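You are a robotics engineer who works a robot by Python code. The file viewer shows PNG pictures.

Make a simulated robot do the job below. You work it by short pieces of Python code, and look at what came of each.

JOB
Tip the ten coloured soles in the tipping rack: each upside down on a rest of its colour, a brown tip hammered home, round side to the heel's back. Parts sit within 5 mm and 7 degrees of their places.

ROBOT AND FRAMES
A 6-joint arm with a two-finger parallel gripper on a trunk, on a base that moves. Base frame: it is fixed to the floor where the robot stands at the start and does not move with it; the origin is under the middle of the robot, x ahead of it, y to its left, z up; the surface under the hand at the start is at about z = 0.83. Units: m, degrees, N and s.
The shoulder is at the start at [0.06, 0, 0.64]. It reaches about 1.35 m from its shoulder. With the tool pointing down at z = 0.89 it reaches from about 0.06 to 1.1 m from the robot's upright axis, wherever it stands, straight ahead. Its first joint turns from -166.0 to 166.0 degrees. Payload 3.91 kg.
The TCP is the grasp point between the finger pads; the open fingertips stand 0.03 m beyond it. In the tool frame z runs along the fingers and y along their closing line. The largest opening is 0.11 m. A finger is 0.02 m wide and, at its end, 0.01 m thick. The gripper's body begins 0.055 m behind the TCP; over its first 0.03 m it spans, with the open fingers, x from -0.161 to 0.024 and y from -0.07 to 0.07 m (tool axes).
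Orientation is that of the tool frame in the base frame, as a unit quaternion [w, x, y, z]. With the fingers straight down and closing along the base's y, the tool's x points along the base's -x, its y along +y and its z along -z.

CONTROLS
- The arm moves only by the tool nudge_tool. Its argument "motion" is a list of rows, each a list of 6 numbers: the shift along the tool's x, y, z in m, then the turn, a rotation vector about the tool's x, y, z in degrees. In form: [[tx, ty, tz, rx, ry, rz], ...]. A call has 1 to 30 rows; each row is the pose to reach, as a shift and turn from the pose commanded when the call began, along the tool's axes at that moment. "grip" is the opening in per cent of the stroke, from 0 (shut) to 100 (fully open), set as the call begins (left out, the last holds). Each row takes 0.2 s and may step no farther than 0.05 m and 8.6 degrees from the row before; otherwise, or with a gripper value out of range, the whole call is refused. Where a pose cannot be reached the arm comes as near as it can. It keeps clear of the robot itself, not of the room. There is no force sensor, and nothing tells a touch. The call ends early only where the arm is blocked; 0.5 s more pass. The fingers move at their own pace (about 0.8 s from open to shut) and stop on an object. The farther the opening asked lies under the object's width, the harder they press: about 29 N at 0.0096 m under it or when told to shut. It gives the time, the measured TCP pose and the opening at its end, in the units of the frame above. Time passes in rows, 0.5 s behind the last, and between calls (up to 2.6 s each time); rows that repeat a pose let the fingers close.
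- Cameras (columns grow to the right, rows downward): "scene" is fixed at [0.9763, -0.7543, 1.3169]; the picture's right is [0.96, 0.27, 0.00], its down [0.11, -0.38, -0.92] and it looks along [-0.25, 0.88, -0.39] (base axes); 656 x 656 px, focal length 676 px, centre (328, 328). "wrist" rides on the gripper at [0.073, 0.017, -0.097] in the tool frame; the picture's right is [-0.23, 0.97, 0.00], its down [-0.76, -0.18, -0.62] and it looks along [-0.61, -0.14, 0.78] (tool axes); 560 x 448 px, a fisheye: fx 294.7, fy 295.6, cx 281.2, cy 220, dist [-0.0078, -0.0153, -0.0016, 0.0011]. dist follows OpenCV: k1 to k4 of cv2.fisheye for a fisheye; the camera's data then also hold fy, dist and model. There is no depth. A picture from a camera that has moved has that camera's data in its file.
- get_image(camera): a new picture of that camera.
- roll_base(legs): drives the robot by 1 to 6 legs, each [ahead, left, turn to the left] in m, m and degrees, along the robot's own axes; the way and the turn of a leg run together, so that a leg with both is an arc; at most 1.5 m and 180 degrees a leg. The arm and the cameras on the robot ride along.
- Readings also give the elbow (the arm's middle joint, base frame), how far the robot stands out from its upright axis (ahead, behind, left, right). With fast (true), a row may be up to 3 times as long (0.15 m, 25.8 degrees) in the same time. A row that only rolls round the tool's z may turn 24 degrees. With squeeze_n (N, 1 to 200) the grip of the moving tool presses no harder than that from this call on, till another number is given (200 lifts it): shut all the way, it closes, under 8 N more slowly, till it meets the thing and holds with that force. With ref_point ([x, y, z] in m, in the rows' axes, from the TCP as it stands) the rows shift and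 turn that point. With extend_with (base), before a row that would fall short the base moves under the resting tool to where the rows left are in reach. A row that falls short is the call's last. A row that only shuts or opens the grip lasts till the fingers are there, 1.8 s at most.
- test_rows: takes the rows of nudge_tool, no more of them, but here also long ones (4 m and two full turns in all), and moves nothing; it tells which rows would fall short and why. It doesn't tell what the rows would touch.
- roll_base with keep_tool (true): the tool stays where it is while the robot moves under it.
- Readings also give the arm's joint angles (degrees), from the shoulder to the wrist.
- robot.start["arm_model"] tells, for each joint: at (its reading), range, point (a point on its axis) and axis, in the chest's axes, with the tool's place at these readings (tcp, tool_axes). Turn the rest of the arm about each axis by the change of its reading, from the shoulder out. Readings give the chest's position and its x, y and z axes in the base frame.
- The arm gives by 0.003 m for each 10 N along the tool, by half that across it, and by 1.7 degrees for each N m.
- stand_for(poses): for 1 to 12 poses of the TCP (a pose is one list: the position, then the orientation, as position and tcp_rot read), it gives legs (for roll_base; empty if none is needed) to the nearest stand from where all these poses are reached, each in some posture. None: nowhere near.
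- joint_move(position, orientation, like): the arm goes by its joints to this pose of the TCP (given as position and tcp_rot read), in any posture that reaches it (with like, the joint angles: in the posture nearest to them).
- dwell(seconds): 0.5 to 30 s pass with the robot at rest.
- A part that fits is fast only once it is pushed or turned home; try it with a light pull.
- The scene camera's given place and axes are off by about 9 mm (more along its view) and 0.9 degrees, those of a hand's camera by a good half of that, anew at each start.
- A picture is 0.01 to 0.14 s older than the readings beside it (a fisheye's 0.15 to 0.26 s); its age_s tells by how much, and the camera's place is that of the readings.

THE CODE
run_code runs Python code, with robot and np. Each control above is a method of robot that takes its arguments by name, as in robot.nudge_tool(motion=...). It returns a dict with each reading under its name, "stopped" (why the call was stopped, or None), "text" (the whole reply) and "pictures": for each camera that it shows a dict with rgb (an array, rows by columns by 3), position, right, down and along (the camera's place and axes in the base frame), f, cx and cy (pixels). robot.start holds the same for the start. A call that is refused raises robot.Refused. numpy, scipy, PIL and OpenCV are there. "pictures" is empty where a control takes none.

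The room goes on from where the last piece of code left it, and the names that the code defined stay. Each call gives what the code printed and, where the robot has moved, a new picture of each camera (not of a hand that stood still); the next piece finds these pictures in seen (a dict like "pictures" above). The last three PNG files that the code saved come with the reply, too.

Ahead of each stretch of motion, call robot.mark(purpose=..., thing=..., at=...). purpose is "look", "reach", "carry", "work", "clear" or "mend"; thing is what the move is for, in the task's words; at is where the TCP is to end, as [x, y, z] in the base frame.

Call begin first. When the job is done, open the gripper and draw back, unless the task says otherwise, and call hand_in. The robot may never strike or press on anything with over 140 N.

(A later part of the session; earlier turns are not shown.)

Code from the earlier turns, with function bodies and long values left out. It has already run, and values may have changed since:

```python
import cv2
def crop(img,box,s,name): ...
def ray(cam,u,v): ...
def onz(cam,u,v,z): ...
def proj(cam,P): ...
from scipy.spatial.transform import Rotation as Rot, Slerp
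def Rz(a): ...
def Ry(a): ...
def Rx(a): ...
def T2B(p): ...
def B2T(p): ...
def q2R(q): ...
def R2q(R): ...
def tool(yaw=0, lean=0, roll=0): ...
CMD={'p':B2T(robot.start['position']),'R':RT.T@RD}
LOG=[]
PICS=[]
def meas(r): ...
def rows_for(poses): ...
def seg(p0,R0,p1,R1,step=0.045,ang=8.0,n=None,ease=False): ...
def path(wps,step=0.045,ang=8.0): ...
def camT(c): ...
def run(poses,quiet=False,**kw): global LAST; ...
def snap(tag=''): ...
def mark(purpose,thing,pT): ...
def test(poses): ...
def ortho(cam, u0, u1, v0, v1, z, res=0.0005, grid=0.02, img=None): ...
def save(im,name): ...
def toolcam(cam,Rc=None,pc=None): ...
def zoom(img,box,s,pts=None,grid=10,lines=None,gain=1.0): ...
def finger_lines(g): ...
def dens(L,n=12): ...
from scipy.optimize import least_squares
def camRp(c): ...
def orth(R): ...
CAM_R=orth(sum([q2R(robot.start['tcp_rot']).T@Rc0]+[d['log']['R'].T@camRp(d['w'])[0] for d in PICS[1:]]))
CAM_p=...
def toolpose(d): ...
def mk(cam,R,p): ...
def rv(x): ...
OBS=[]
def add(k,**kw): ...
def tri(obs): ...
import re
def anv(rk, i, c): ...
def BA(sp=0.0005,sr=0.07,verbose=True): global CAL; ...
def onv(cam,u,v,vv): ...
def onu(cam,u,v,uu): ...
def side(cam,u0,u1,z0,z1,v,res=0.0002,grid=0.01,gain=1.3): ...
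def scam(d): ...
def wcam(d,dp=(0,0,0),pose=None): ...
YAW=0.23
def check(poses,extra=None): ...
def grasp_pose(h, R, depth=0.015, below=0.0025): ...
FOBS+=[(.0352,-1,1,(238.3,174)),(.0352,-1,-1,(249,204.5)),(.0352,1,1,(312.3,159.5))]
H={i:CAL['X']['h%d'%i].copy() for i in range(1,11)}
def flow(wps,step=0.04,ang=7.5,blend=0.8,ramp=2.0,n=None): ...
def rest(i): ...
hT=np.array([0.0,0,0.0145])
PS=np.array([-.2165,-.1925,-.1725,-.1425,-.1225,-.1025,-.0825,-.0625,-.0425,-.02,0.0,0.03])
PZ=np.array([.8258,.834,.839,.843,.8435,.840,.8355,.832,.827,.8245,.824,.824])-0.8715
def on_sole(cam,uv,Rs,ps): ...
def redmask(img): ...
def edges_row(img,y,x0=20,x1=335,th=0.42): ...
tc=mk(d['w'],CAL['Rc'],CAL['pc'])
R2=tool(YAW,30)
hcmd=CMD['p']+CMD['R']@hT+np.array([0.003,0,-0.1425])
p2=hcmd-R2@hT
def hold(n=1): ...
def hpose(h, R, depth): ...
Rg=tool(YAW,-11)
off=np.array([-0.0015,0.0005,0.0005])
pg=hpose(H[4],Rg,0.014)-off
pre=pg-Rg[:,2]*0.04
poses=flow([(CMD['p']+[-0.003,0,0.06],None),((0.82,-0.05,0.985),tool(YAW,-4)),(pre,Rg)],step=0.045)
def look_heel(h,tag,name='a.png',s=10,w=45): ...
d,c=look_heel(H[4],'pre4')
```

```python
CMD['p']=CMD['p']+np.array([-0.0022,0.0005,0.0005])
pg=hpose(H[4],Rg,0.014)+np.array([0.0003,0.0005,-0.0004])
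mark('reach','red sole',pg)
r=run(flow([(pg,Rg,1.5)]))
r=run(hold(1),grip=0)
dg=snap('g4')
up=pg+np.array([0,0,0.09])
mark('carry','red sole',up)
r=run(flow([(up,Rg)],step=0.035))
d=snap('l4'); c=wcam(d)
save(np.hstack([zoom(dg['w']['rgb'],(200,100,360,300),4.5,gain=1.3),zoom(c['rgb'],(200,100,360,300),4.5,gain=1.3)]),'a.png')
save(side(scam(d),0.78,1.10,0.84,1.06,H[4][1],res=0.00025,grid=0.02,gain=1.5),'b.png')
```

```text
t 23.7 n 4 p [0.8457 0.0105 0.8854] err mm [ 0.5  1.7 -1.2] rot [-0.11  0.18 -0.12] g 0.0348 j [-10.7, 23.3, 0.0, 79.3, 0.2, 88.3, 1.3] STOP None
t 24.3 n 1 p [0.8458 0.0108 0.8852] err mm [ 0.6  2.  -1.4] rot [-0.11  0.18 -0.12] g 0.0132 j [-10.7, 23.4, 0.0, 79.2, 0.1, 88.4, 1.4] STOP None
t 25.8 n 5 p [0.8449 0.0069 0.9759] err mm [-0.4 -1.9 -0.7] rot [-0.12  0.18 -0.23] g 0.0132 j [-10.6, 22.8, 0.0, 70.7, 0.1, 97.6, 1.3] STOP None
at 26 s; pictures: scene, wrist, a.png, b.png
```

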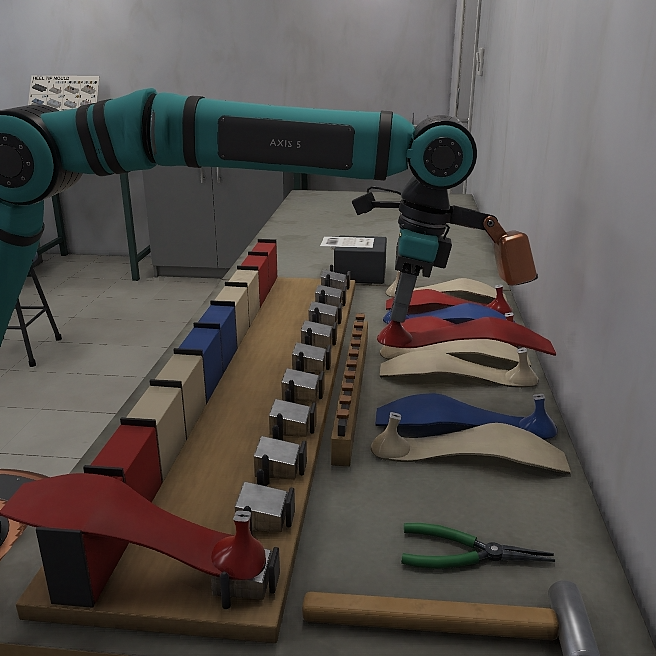

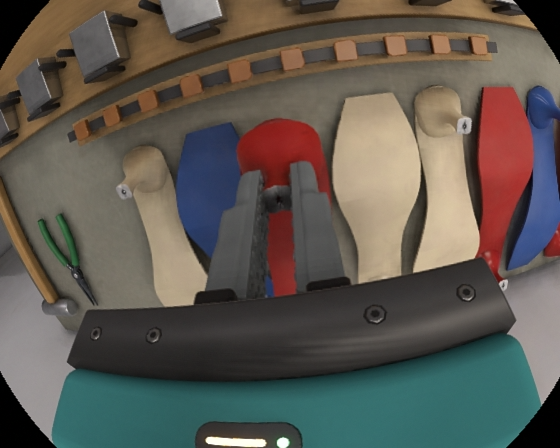

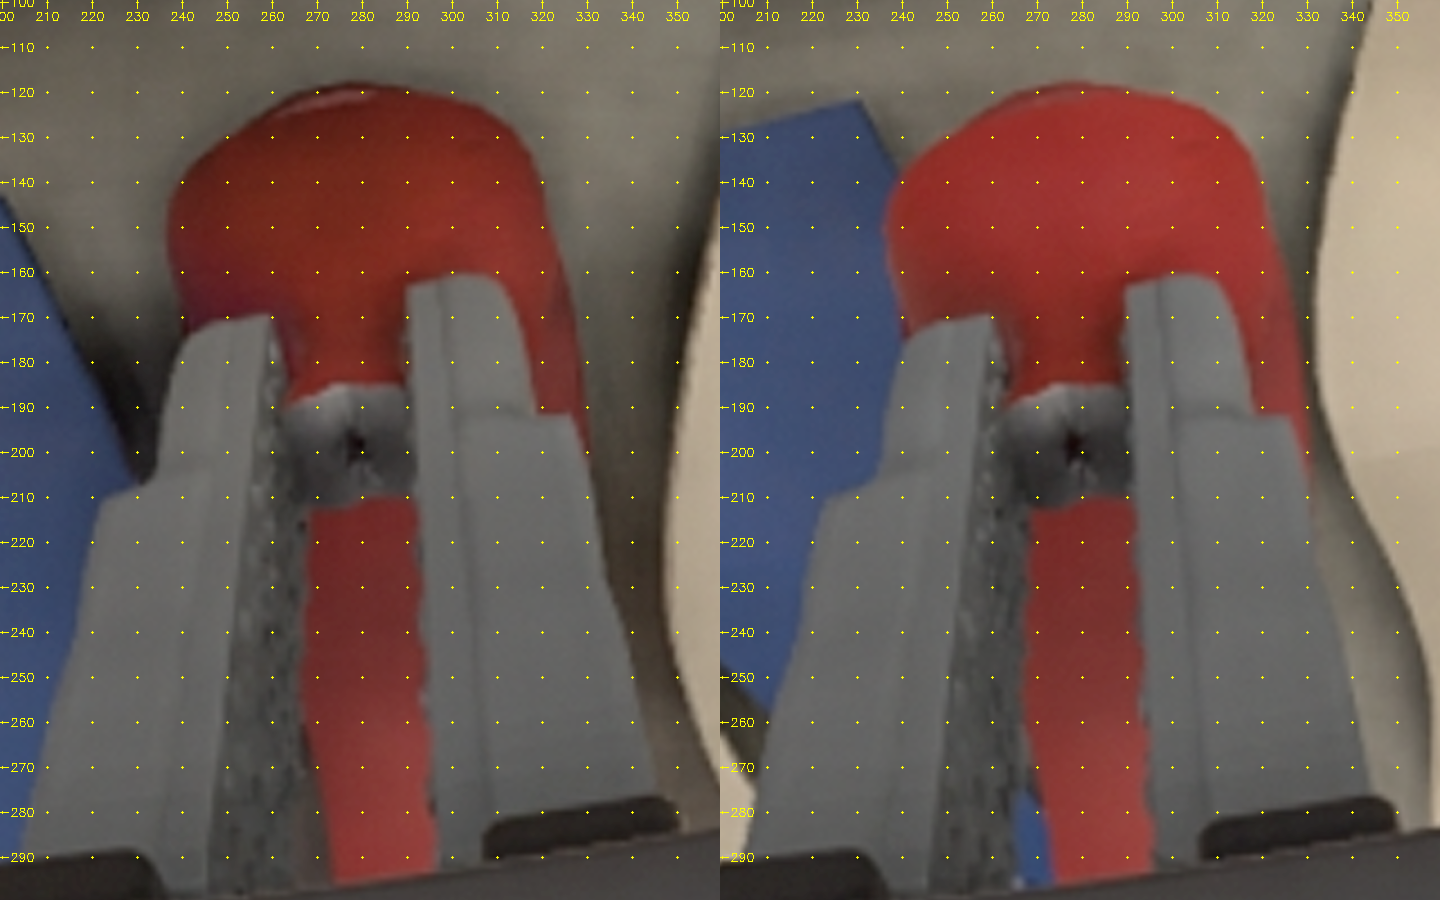

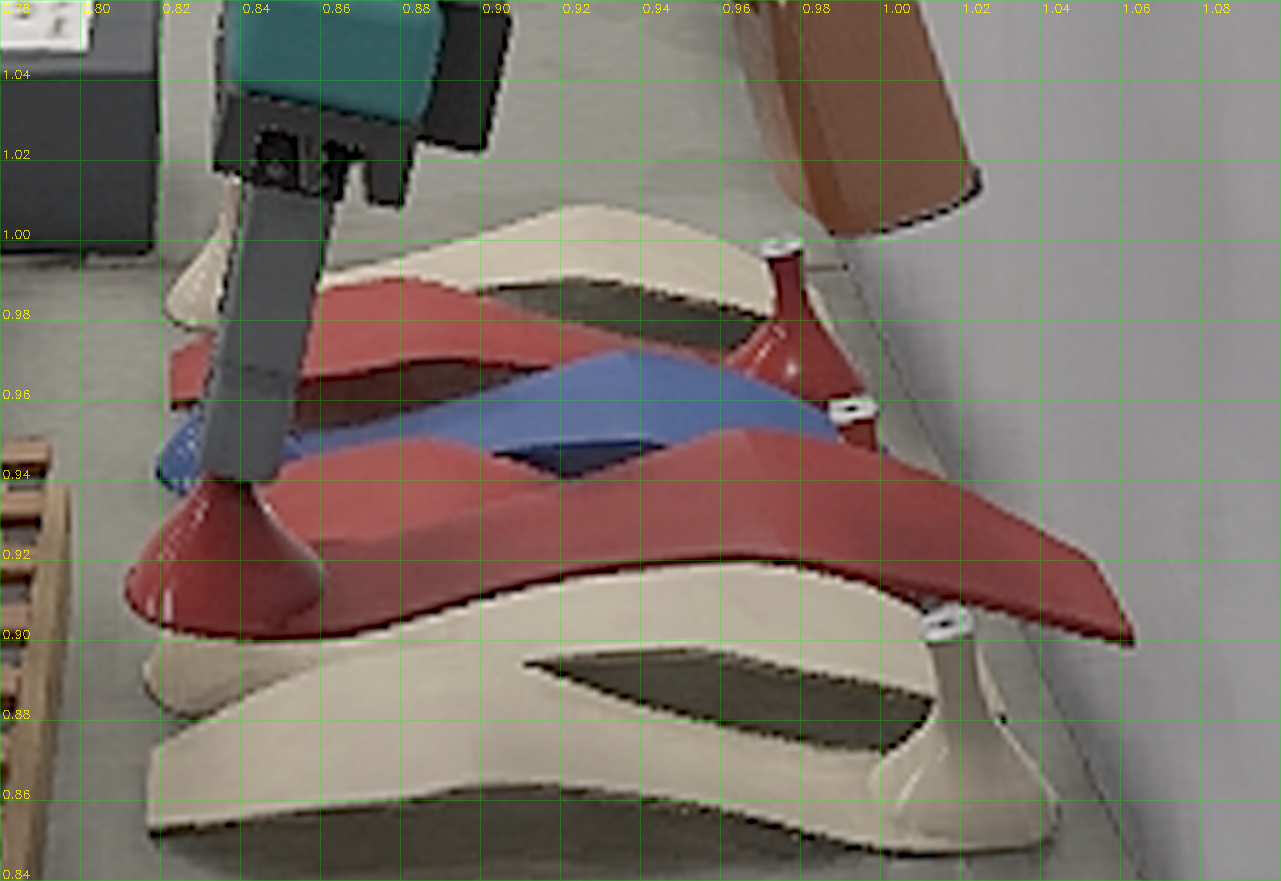

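```python
def capcen(cam,h,rad=0.0095):
    q=proj(cam,h)[0]; dist=np.linalg.norm(h-cam['position']); r=rad/dist*cam['f']+2
    img=cam['rgb'].astype(float)
    for it in range(4):
        x0,y0=int(q[0]-r-2),int(q[1]-r-2); n=int(2*r+5)
        if x0<0 or y0<0 or x0+n>img.shape[1] or y0+n>img.shape[0]: return None
        s=img[y0:y0+n,x0:x0+n]; yy,xx=np.mgrid[y0:y0+n,x0:x0+n]
        # dark hole in the middle of the cap
        g=cv2.GaussianBlur(s.mean(-1),(0,0),0.8); rr=np.hypot(xx-q[0],yy-q[1])
        sat=(s.max(-1)-s.min(-1))/(s.max(-1)+1)
        m=(sat<0.13)&(g>0.72*np.percentile(g[(sat<0.13)&(rr<r)],85))&(rr<r) if ((sat<0.13)&(rr<r)).sum()>5 else None
        if m is None or m.sum()<6: return None
        pts=np.stack([xx[m],yy[m]],1).astype(np.float32); hull=cv2.convexHull(pts); M=cv2.moments(hull)
        if M['m00']==0: return None
        q=np.array([M['m10'],M['m01']])/M['m00']
    return q
ims=[]
for k in(8,9,10):
    dd=PICS[k]; c=wcam(dd,pose=(dd['cp']+(np.array([-0.0022,0.0005,0.0005]) if k==8 else 0),dd['cR'])); c2=wcam(dd); row=[]
    print(dd['tag'],'cam-cmd',np.round((c2['position']-c['position'])*1e3,1))
    for i in(2,6):
        q=proj(c,H[i])[0]; row.append(zoom(c['rgb'],(int(q[0])-16,int(q[1])-16,int(q[0])+16,int(q[1])+16),12,pts=[q,proj(c2,H[i])[0]+[0,0]][:1],grid=5))
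        o=capcen(c,H[i]); print('  h',i,'obs-cmdpred',o-q,'obs-readpred',o-proj(c2,H[i])[0])
    ims.append(np.vstack(row))
save(np.hstack(ims),'a.png')
```

```text
pre4 cam-cmd [-0.  -0.5  0.6]
  h 2 obs-cmdpred [-2.6253  5.305 ] obs-readpred [-4.3875  5.2299]
  h 6 obs-cmdpred [1.3528 0.6316] obs-readpred [0.5657 0.7066]
g4 cam-cmd [1.6 1.9 1.5]
  h 2 obs-cmdpred [-3.0859  6.2631] obs-readpred [-2.708   8.0582]
  h 6 obs-cmdpred [ 0.5681 -0.0785] obs-readpred [3.0071 2.2922]
l4 cam-cmd [ 0.4 -0.2  0.3]
  h 2 obs-cmdpred [-2.8412  5.9684] obs-readpred [-4.2263  4.9222]
  h 6 obs-cmdpred [2.0943 1.2267] obs-readpred [1.0792 0.4087]
at 26 s; pictures: a.png
```

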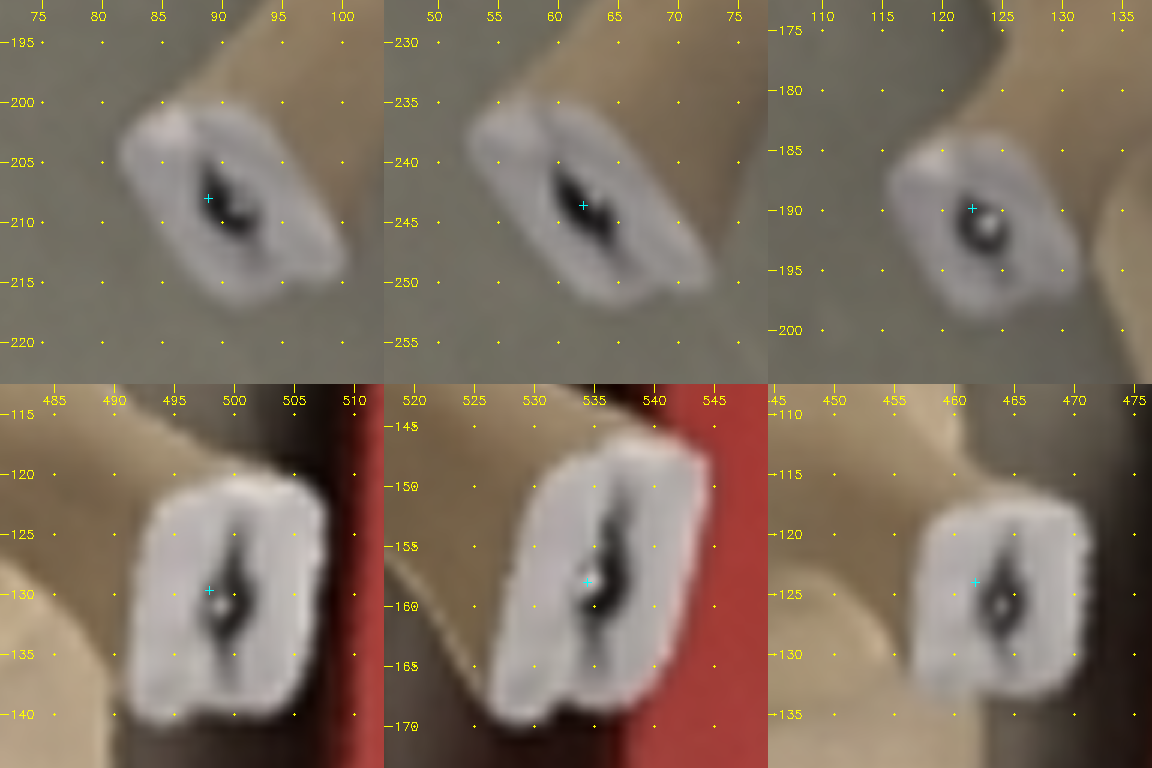

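```python
def rest(i):
    rk=CAL['rk']; q=Rz(rk[2])@np.array([0.0035,(i-5.5)*rk[3],0]); return np.array([rk[0]+q[0],rk[1]+q[1],0.9155])
Rp=tool(YAW-180,0.7); pp=hpose(rest(2),Rp,0.014)
poses=flow([((0.81,-0.07,1.025),tool(YAW-60,-5)),((0.74,-0.24,1.025),tool(YAW-140,0)),(pp+[-0.002,0,0.08],Rp),(pp+[-0.001,0,0.02],Rp),(pp,Rp,3)],step=0.045,ang=13,blend=0.6)
check(poses); test(poses)
mark('carry','red sole',pp)
r=run(poses,fast=True)
def look_rest(i,tag):
    d=snap(tag); c=wcam(d,pose=(CMD['p'],CMD['R']))
    save(zoom(c['rgb'],(140,40,420,300),4,gain=1.3),'a.png')
    save(side(scam(d),0.46,0.80,0.82,1.0,rest(i)[1],res=0.00025,grid=0.02,gain=1.5),'b.png'); return d,c
d,c=look_rest(2,'p4')
```

```text
rows 19 hand max u 1.022  min z 0.981
would fall short: row 18, 19 (row 18: joint 6 at its end (1 is at the shoulder); short by 0.002 m and 32.0 degrees; another posture of the arm reaches the last pose; with extend_with the robot looks for a place from which the rows are in reach)
t 29.8 n 19 p [ 0.7105 -0.3142  0.9313] err mm [-0.2 -0.8 -0.2] rot [-0.03  0.34  0.4 ] g 0.0132 j [15.6, 12.4, 0.0, 89.7, -0.5, 78.5, 154.5] STOP None
at 30 s; pictures: scene, wrist, a.png, b.png
```

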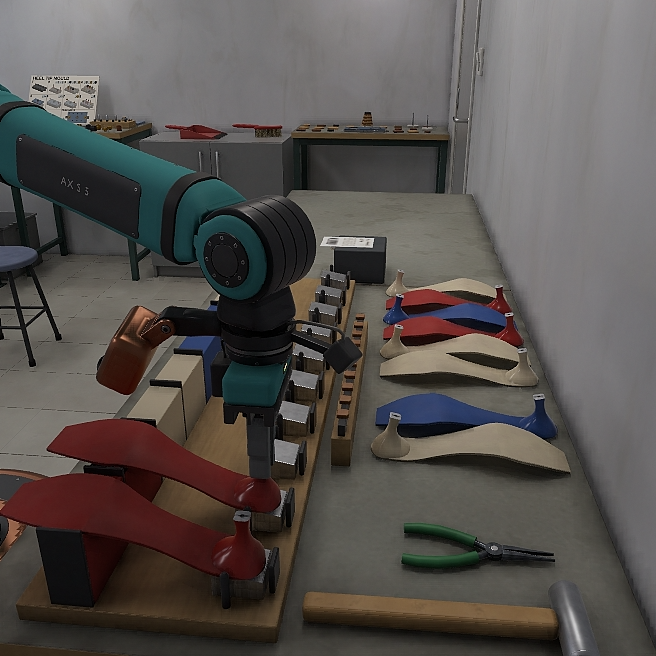

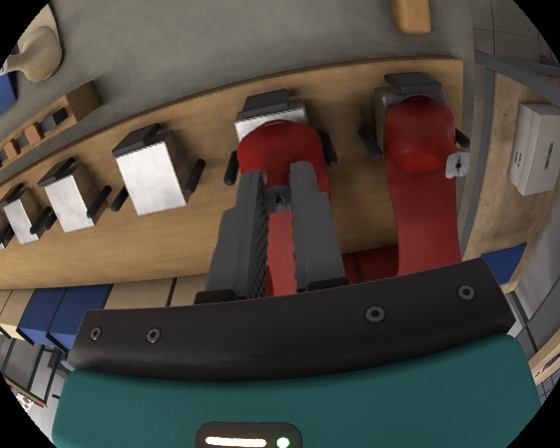

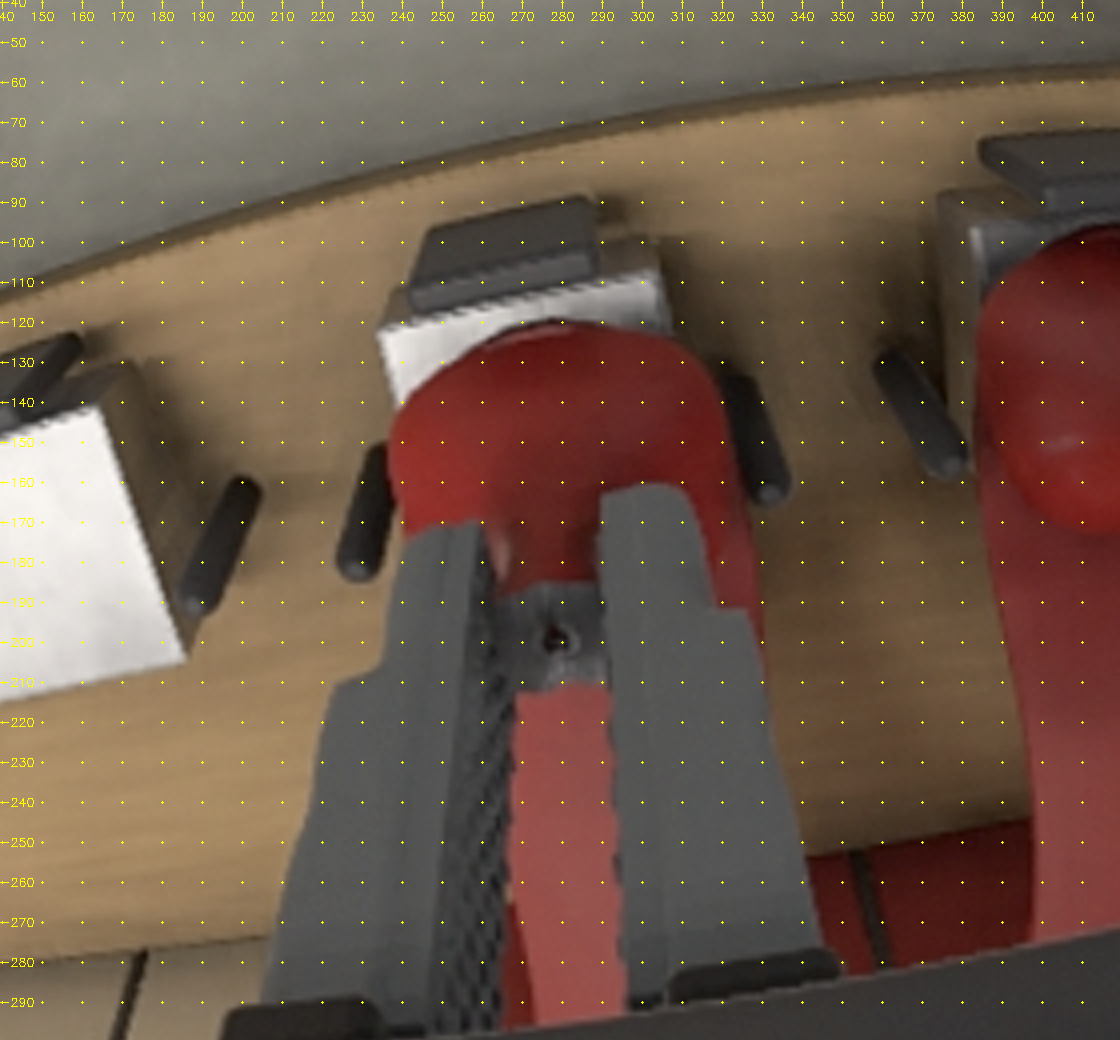

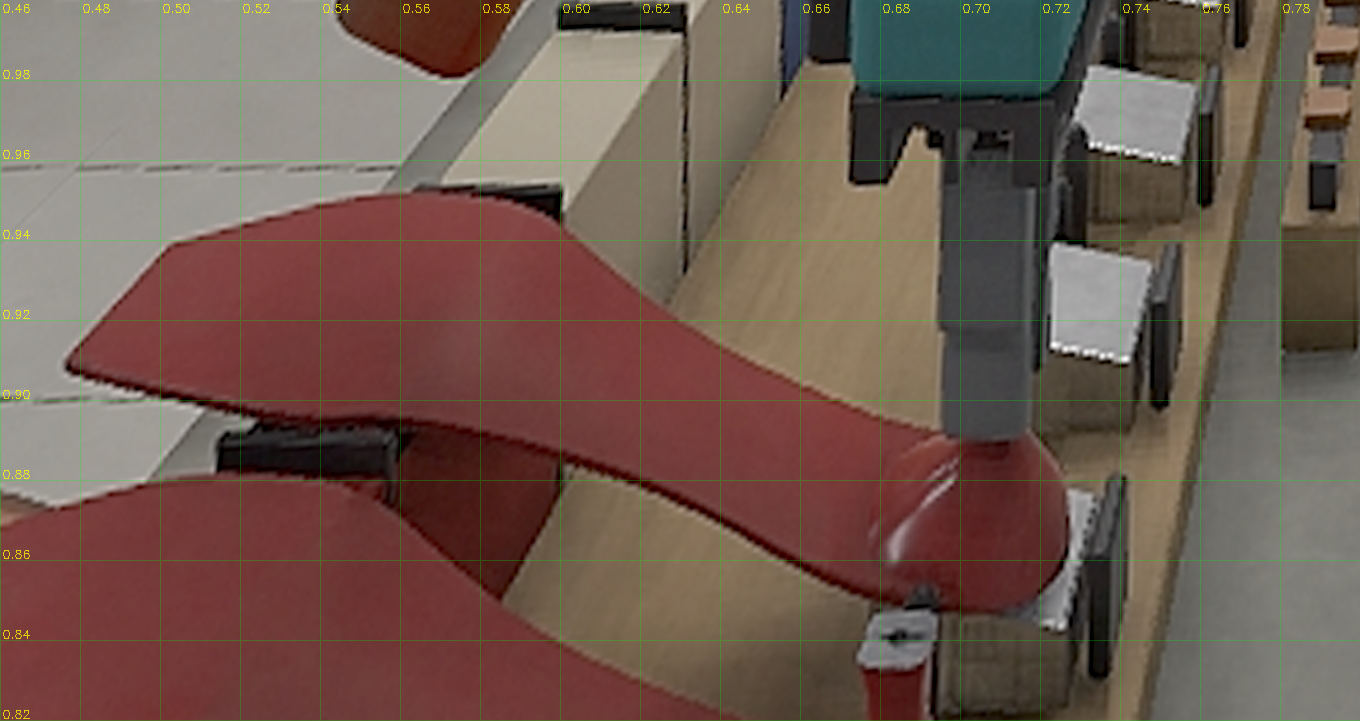

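```python
def anvlines(c,ids,rk=None):
    rk=CAL['rk'] if rk is None else rk
    return [proj(c,dens(np.array([anv(rk,i,k) for k in 'abcda']))) for i in ids]
save(zoom(c['rgb'],(0,100,210,260),7,lines=anvlines(c,[3,4,5,6]),gain=1.0),'a.png')
save(np.hstack([zoom(PICS[10]['w']['rgb'],(220,100,340,220),6,gain=1.3),zoom(c['rgb'],(220,100,340,220),6,gain=1.3,lines=anvlines(c,[2]))]),'b.png')
save(zoom(c['rgb'],(350,60,500,210),6,gain=1.5,lines=anvlines(c,[1])),'c.png')
```

```text
at 30 s; pictures: a.png, b.png, c.png
```

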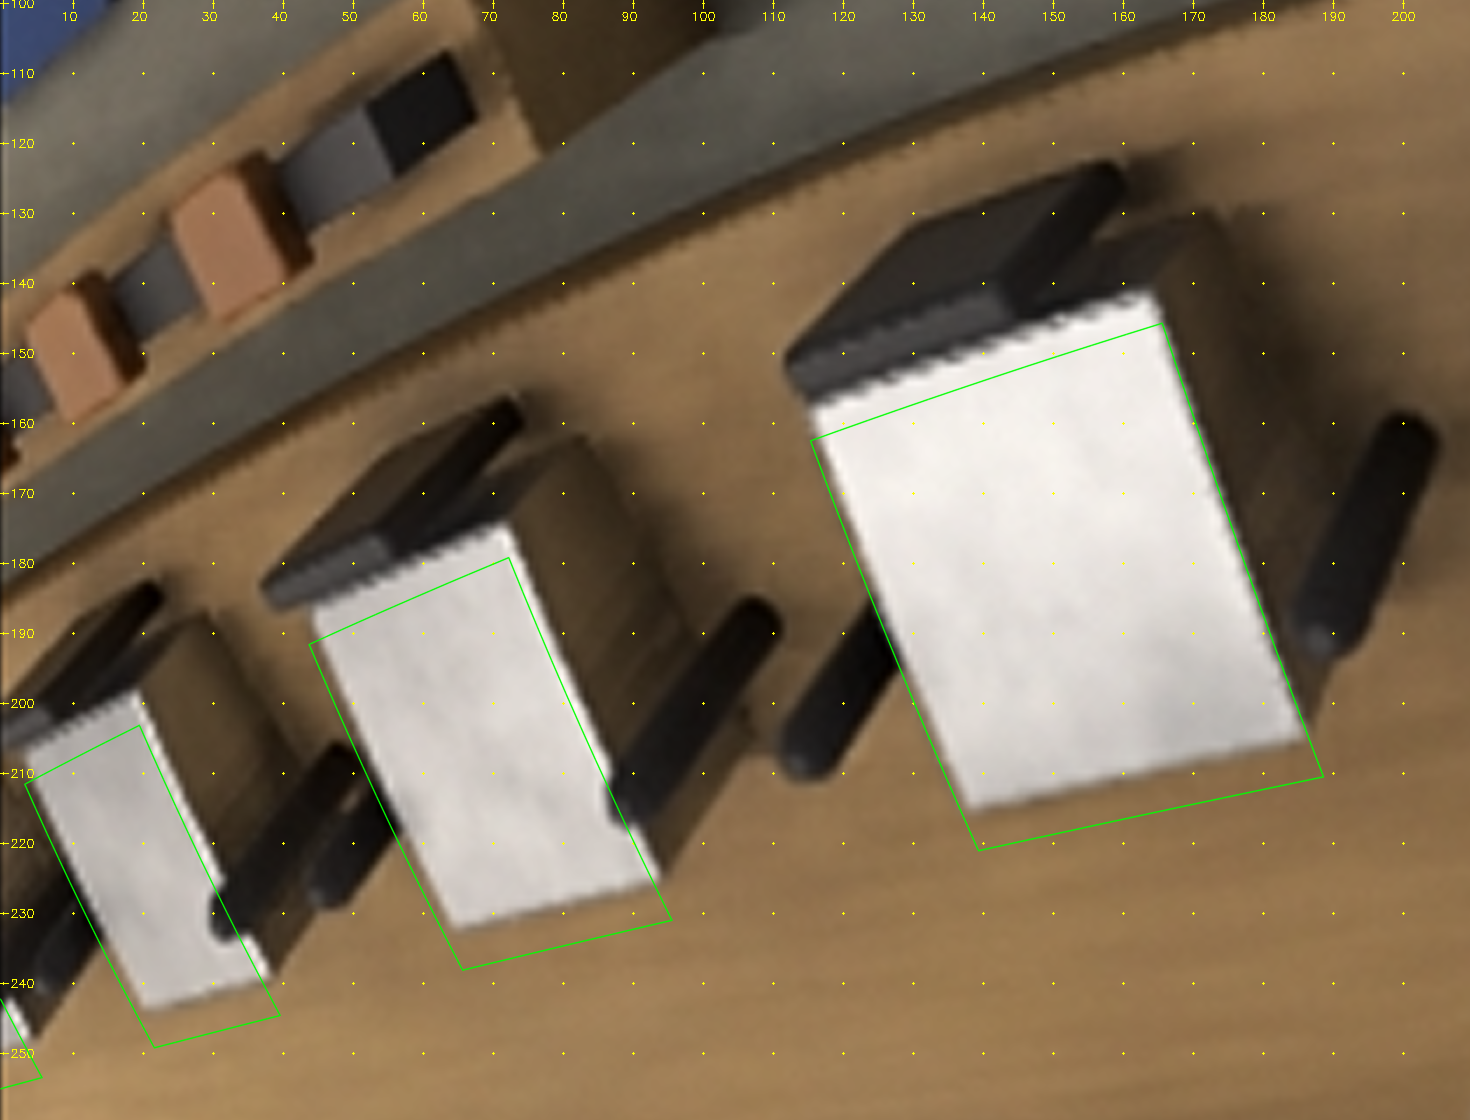

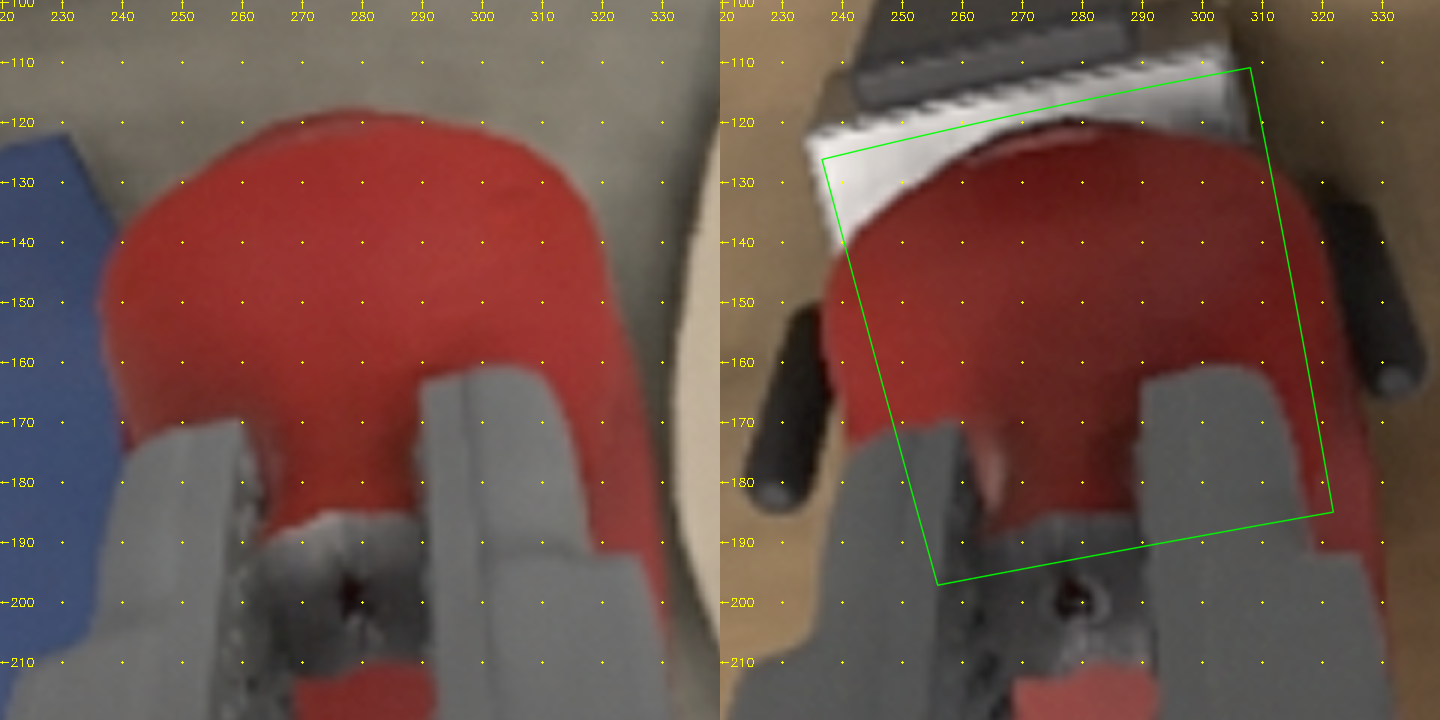

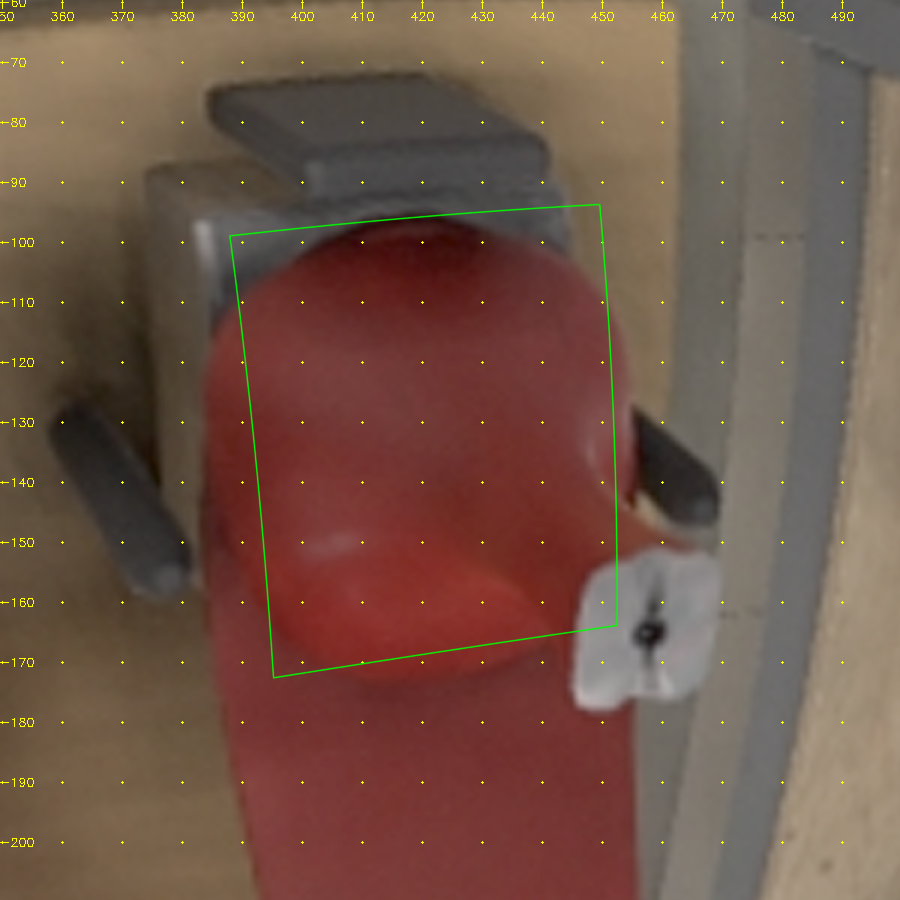

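```python
add(11,A3a=(138.2,215.5),A3b=(186,204.8),A3c=(164,141),A3d=(115,157.5))
OBS[-4:]=[(11,'A3b',(138.2,215.5)),(11,'A3a',(186,204.8)),(11,'A3d',(164,141)),(11,'A3c',(115,157.5))]
add(11,A4b=(64.7,232.3),A4a=(94.2,225.2),A4d=(72,174),A4c=(43.7,186.3),A5b=(20.7,244),A5a=(38.5,239),A5d=(19,198),A2c=(233.7,122),A2d=(304.2,106.5),A1c=(382,96))
add(7,A2a=(405.8,65.3),A2c=(449.5,107.5),A2d=(389.5,112))
add(8,h2=(90.6,208.4),h4=(281.6,161.3),h6=(499.3,130.2)); add(9,h2=(62.5,243.7),h6=(535.2,158)); add(10,h2=(123.6,190.9),h6=(463.8,125.1))
FOBS+=[(.0132,-1,1,(259.3,169.3)),(.0132,1,1,(289.6,163))]
SHIFT={}   # book-keeping shifts made after a picture was taken
for k in range(len(PICS)):
    SHIFT[k]=(np.array([0,-0.003,0.0006]) if k<=2 else 0)+(np.array([-0.0022,0.0005,0.0005]) if k<=8 else np.zeros(3))
def cmdpose(k): return PICS[k]['cp']+SHIFT.get(k,0),PICS[k]['cR']
def BA(sp=0.0006,sr=0.12,verbose=True,shownames=True):
    global CAL
    isA=lambda n: re.match(r'A(\d+)([abcd])$',n)
    names=sorted({n for k,n,uv in OBS if not isA(n)}); pics=sorted({k for k,n,uv in OBS if k!='s'})
    cam0=lambda k: PICS[0]['s'] if k=='s' else PICS[k]['w']
    X0=[CAL['X'][n] if n in CAL['X'] else tri([(cam0(k),uv) for k,m,uv in OBS if m==n]) for n in names]
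    NG=35
    x0=np.r_[CAL['x'][:23],np.zeros(NG-23),np.zeros(6*len(pics)),np.ravel(X0)]
    TP={k:cmdpose(k) for k in pics}; RP={k:toolpose(PICS[k]) for k in pics}; Rs,ps=camRp(PICS[0]['s']); Rs=orth(Rs); C0=np.array([.75,0,.95])
    byk={k:[(n,uv) for kk,n,uv in OBS if kk==k] for k in pics+['s']}
    def act(x,p,R):
        # commanded -> true: a turn and shift of the whole, then an offset in the tool
        G=rv(x[23:26]); return C0+G@(p-C0)+x[26:29]+G@R@x[32:35], G@R@rv(x[29:32])
    def un(x):
        Rc=CAM_R@rv(x[0:3]); pc=CAM_p+x[3:6]; cams={'s':mk(PICS[0]['s'],Rs@rv(x[6:9]),ps+x[9:12])}; TT={}
        for j,k in enumerate(pics):
            e=x[NG+6*j:NG+6+6*j]; p,R=act(x,*TP[k]); R=rv(e[:3])@R; p=p+e[3:]; TT[k]=(p,R)
            cams[k]=mk(PICS[k]['w'],R@Rc,p+R@pc)
        X=dict(zip(names,x[NG+6*len(pics):].reshape(-1,3))); return Rc,pc,cams,X,TT
    order=[(k,n) for k in byk for n,uv in byk[k]]
    def res(x):
        Rc,pc,cams,X,TT=un(x); r=[]; A={}
        for k in byk:
            Pt=[]
            for n,uv in byk[k]:
                m=isA(n)
                if m and n not in A: A[n]=anv(x[15:23],int(m[1]),m[2])
                Pt.append(A[n] if m else X[n])
            r+=list(((proj(cams[k],np.array(Pt))-np.array([uv for n,uv in byk[k]]))/0.4).ravel())
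        tc=mk(PICS[0]['w'],Rc,pc)
        r+=list(((proj(tc,np.array([[sx*x[13],sy*(g+x[12])/2,x[14]] for g,sy,sx,uv in FOBS]))-np.array([f[3] for f in FOBS]))/0.5).ravel())
        r+=list(x[0:3]/0.4)+list(x[3:6]/0.003)+list(x[6:9]/0.6)+list(x[9:12]/0.008)+[(x[12]-0.001)/0.002,(x[13]-0.01)/0.001,(x[14]-0.03)/0.0005]
        r+=list(x[23:26]/0.2)+list(x[26:29]/0.002)+list(x[29:32]/0.2)+list(x[32:35]/0.001)
        for j,k in enumerate(pics):
            r+=list(x[NG+6*j:NG+3+6*j]/sr)+list(x[NG+3+6*j:NG+6+6*j]/sp)
            r+=list((TT[k][0]-RP[k][0])/0.0012)+list(Rot.from_matrix(TT[k][1]@RP[k][1].T).as_rotvec(degrees=True)/0.2)
        return np.array(r)
    s=least_squares(res,x0,x_scale='jac',loss='soft_l1',f_scale=2,max_nfev=30); x=s.x
    sd=np.sqrt(np.diag(np.linalg.inv(s.jac.T@s.jac)))
    Rc,pc,cams,X,TT=un(x); CAL=dict(Rc=Rc,pc=pc,cams=cams,X=X,rk=x[15:23],fing=x[12:15],x=x,TT=TT,act=lambda p,R,x=x.copy():act(x,p,R))
    if verbose:
        r=s.fun[:2*len(OBS)].reshape(-1,2)*0.4; print('rms px',np.sqrt((r**2).mean()),'bad',[(order[i],np.round(r[i],1)) for i in range(len(OBS)) if np.abs(r[i]).max()>1.0])
        print('finger res',np.round(s.fun[2*len(OBS):2*len(OBS)+2*len(FOBS)]*0.5,1))
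        print('wrist rot',x[:3],sd[:3],'pos mm',x[3:6]*1e3,sd[3:6]*1e3); print('scene',x[6:9],x[9:12]*1e3); print('fing',x[12:15],sd[12:15]); print('rack',x[15:23],'\n',sd[15:23])
        print('glob',x[23:26],x[26:29]*1e3,'tool',x[29:32],x[32:35]*1e3)
        for j,k in enumerate(pics): print(k,PICS[k]['tag'],np.round(x[NG+6*j:NG+3+6*j],2),np.round(x[NG+3+6*j:NG+6+6*j]*1e3,1),'true-cmd',np.round((TT[k][0]-TP[k][0])*1e3,1),'read-true',np.round((RP[k][0]-TT[k][0])*1e3,1))
        if shownames:
            for n in names: print(n,X[n])
BA()
save(zoom(d['s']['rgb'],(0,405,200,545),7,gain=1.6),'a.png')
```

```text
rms px 0.2583100886551146 bad []
finger res [-0.3 -0.1  0.1  0.4  0.5 -0.6 -0.2 -0.1  0.3 -0.7 -0.2  0.3 -0.1 -0.3 -0.  -0.2  0.3 -0.7 -0.8  0.7 -0.4 -0.  -0.2  1.   0.1 -0.3  0.2  0.1  0.2
  0.4]
wrist rot [-0.32    0.5995 -0.5135] [0.1215 0.0916 0.0788] pos mm [ 2.8455 -0.9622  2.15  ] [0.3797 0.2523 0.5893]
scene [ 0.1536 -0.1694 -0.0194] [ 2.7229 19.4553 -9.7344]
fing [0.0018 0.0098 0.03  ] [0.0003 0.0001 0.0005]
rack [0.706  0.0098 0.2356 0.092  0.0234 0.0216 0.8689 0.8598] 
 [0.0005 0.0005 0.0783 0.0001 0.0001 0.0001 0.0007 0.0007]
glob [-0.1826  0.1552 -0.0613] [ 0.0267 -0.0995  0.4289] tool [-0.0979 -0.0214 -0.0287] [-0.3458  0.4083  0.2555]
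0 start [0.14 0.02 0.  ] [ 0.2  0.4 -0.5] true-cmd [ 1.4  1.4 -0.7] read-true [-0.2  0.2 -0.3]
1 v1 [-0.08 -0.12  0.03] [-0.4  0.1 -0.3] true-cmd [ 0.5  0.7 -0.9] read-true [-0.1 -0.4  0.6]
2 v2 [ 0.16 -0.07 -0.05] [ 2.5  0.3 -0.9] true-cmd [ 3.   0.8 -0.8] read-true [-0.  -1.7  0.2]
3 pre1 [ 0.18  0.02 -0.05] [ 0.1 -0.1  0.1] true-cmd [ 0.2 -0.2  0.6] read-true [ 0.2  0.4 -0.4]
7 p1 [0.01 0.01 0.09] [-0.2 -0.2  0.2] true-cmd [-0.3  0.1  2. ] read-true [-0.2 -0.6 -0.2]
8 pre4 [-0.03  0.   -0.05] [-0.4 -0.4  0.4] true-cmd [-0.1 -0.3  0.2] read-true [-0.1 -0.6  0.4]
9 g4 [ 0.    0.04 -0.02] [0.2 0.4 0.2] true-cmd [ 0.4  0.4 -0. ] read-true [0.6 1.1 1.2]
10 l4 [-0.05  0.09 -0.03] [-0.7 -0.5 -0.5] true-cmd [-0.3 -0.2 -0.6] read-true [-0.1 -0.4  0.6]
11 p4 [0.29 0.04 0.4 ] [-0.  -0.1  2.9] true-cmd [-0.7 -0.6  4.2] read-true [ 0.   3.1 -3.5]
h1 [ 1.0322 -0.2108  0.8715]
h10 [0.8403 0.4507 0.8713]
h2 [ 0.843  -0.1371  0.8713]
h3 [ 1.0314 -0.0647  0.8708]
h4 [0.8423 0.009  0.8711]
h5 [1.0309 0.083  0.8713]
h6 [0.8415 0.1551 0.8713]
h7 [1.03   0.2308 0.8708]
h8 [0.8411 0.3037 0.8712]
h9 [1.03   0.3796 0.8707]
t5a [0.8149 0.0667 0.8237]
t5b [0.8157 0.1098 0.8219]
t7a [0.8153 0.211  0.8216]
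t7b [0.8147 0.2556 0.8227]
t9a [0.8148 0.3581 0.8222]
t9b [0.8135 0.4016 0.8236]
at 30 s; pictures: a.png
```

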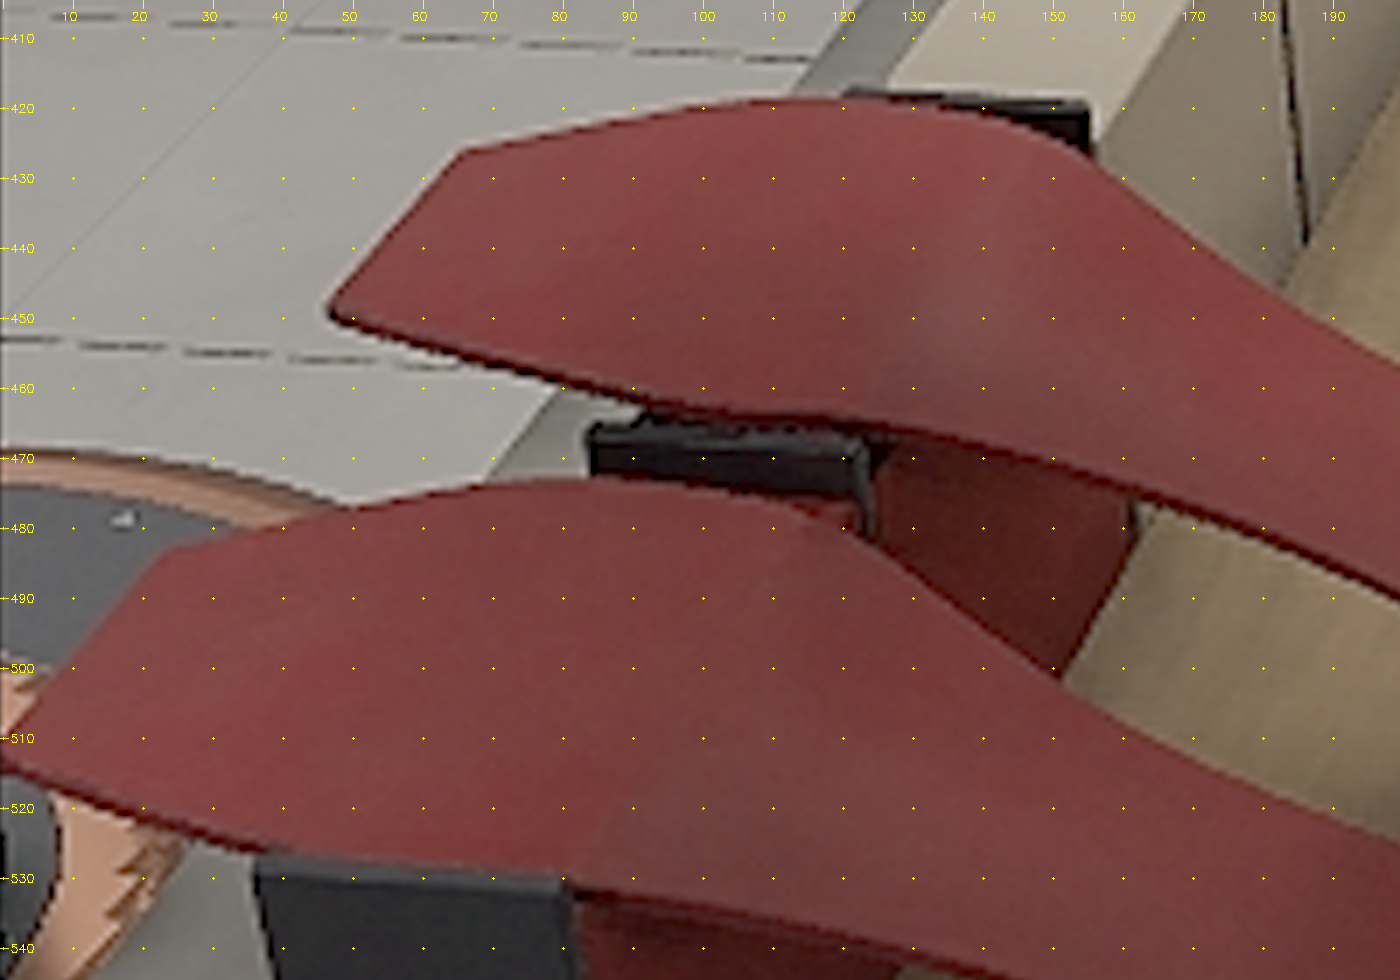

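```python
d2=snap('p4b'); print(d['w']['age_s'],d2['w']['age_s'],d['s']['age_s'],d2['s']['age_s'])
c2=wcam(d2,pose=CAL['act'](CMD['p'],CMD['R']))
save(zoom(c2['rgb'],(0,100,210,260),7,lines=anvlines(c2,[3,4,5,6]),gain=1.0),'a.png')
save(np.hstack([zoom(d['s']['rgb'],(200,450,310,550),6,gain=1.6),zoom(d2['s']['rgb'],(200,450,310,550),6,gain=1.6)]),'b.png')
print((toolpose(d2)[0]-CMD['p'])*1e3,(toolpose(d)[0]-CMD['p'])*1e3)
print(np.abs(d['w']['rgb'].astype(float)-d2['w']['rgb']).mean())
```

```text
0.206 0.206 0.118 0.118
[-0.7228  2.5084  0.7469] [-0.7228  2.5084  0.7469]
3.5968284970238096
at 30 s; pictures: a.png, b.png
```

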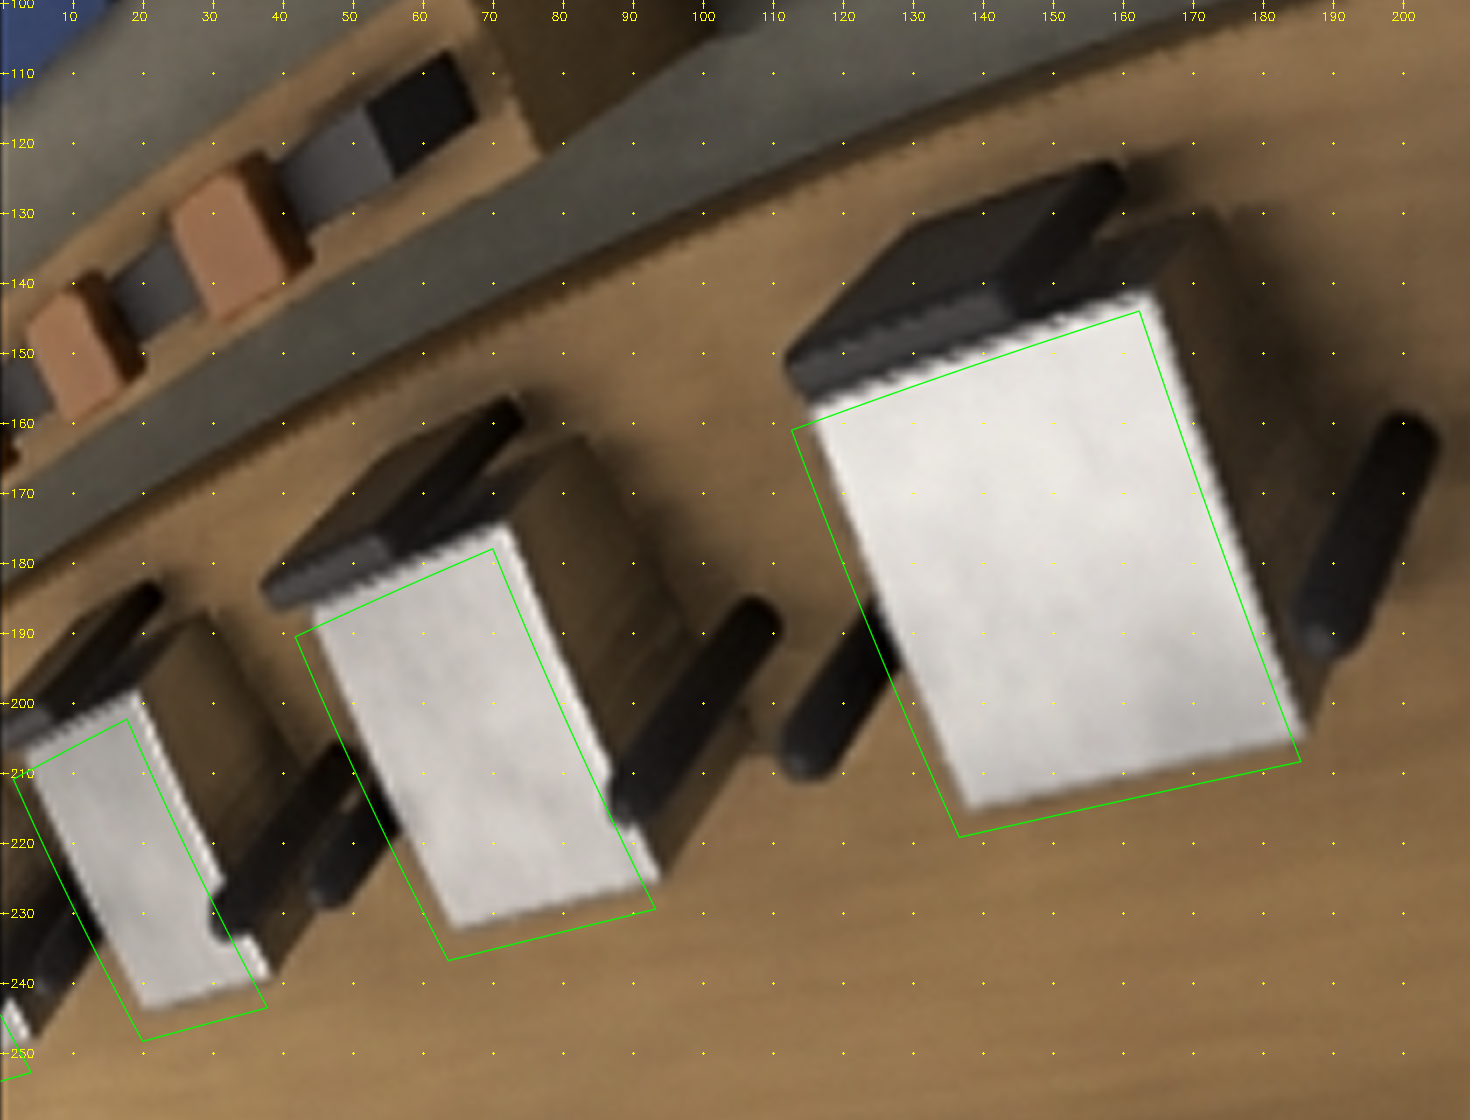

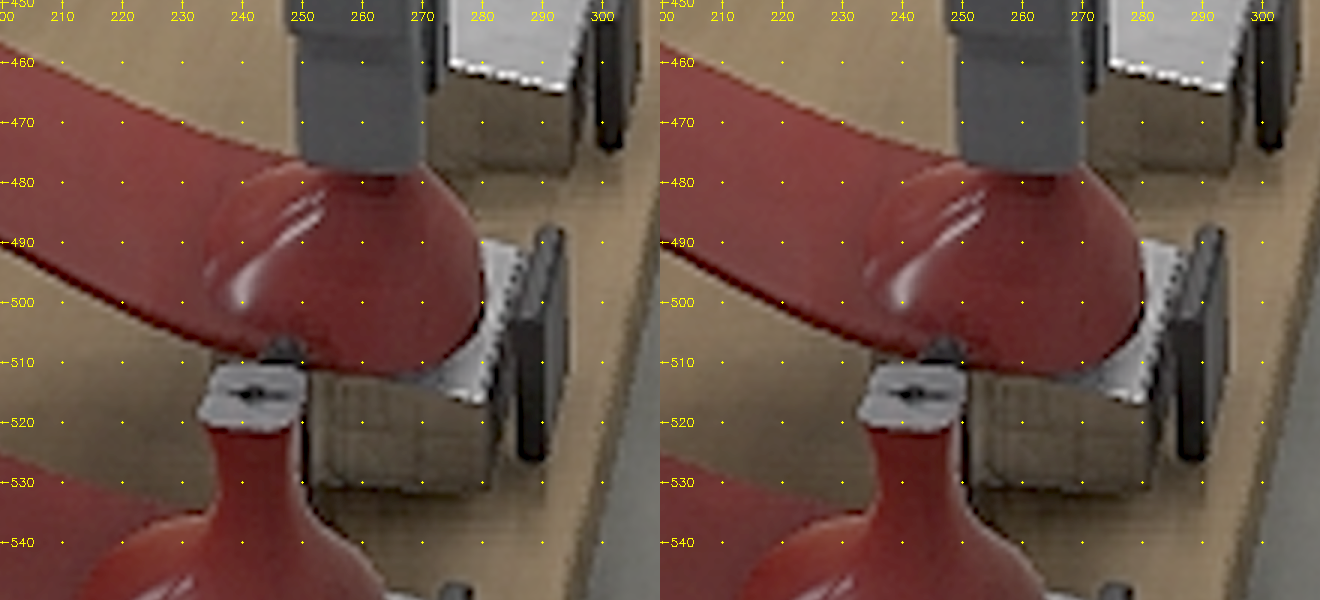

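```python
def point(n):
    m=re.match(r'A(\d+)([abcd])$',n); return anv(CAL['rk'],int(m[1]),m[2]) if m else CAL['X'][n]
def pnp(k):
    ob=[(n,uv) for kk,n,uv in OBS if kk==k]; X=np.array([point(n) for n,_ in ob]); U=np.array([uv for _,uv in ob]); p,R=cmdpose(k)
    f=lambda e:(proj(wcam(PICS[k],pose=(p+e[3:],rv(e[:3])@R)),X)-U).ravel()
    s=least_squares(f,np.zeros(6),x_scale='jac'); sd=0.4*np.sqrt(np.diag(np.linalg.inv(s.jac.T@s.jac)))
    print(k,len(ob),'rot',np.round(s.x[:3],2),'mm',np.round(s.x[3:]*1e3,1),'sd',np.round(sd[:3],2),np.round(sd[3:]*1e3,1),'rms',np.round(np.sqrt((s.fun**2).mean()),2))
for k in(0,1,2,11): pnp(k)
print('heel1 in rack',tri([(CAL['cams'][11],(457.8,165)),(CAL['cams']['s'],(241.7,515.3))]), onv(CAL['cams']['s'],241.7,515.3,rest(1)[1]))
def hand_lines(p,R,g):
    L=[]
    for s in(-1,1):
        y=s*(g+0.0018)/2
        L.append(np.array([[.01,y,-.02],[.01,y,.03],[-.01,y,.03],[-.01,y,-.02]]))
        L.append(np.array([[.01,y+s*.01,.008],[.01,y+s*.01,.03],[-.01,y+s*.01,.03],[-.01,y+s*.01,.008]]))
    return [p+l@R.T for l in L]
ims=[]
for k in(3,6,7,8,10,11):
    p,R=cmdpose(k); sc=scam(PICS[k]); q=proj(sc,p+R[:,2]*0.015)[0]; g=PICS[k]['log']['g']
    ims.append(zoom(sc['rgb'],(int(q[0])-30,int(q[1])-30,int(q[0])+30,int(q[1])+30),8,lines=[proj(sc,l) for l in hand_lines(p,R,g)],gain=1.7))
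save(np.vstack([np.hstack(ims[:3]),np.hstack(ims[3:])]),'a.png')
```

```text
0 20 rot [ 0.16  0.17 -0.05] mm [ 2.   1.  -0.9] sd [0.17 0.19 0.12] [0.9 1.2 1.2] rms 0.3
1 34 rot [-0.21 -0.06  0.  ] mm [ 0.2  0.8 -1. ] sd [0.05 0.08 0.03] [0.3 0.2 0.2] rms 0.24
2 28 rot [ 0.11  0.15 -0.09] mm [ 3.3  0.7 -0.9] sd [0.06 0.1  0.03] [0.3 0.2 0.2] rms 0.23
11 14 rot [-0.03  0.15  0.41] mm [-0.6 -0.6  4.6] sd [0.11 0.37 0.06] [0.5 0.2 0.4] rms 0.24
heel1 in rack [ 0.7107 -0.4049  0.9162] [ 0.7104 -0.4041  0.9156]
at 30 s; pictures: a.png
```

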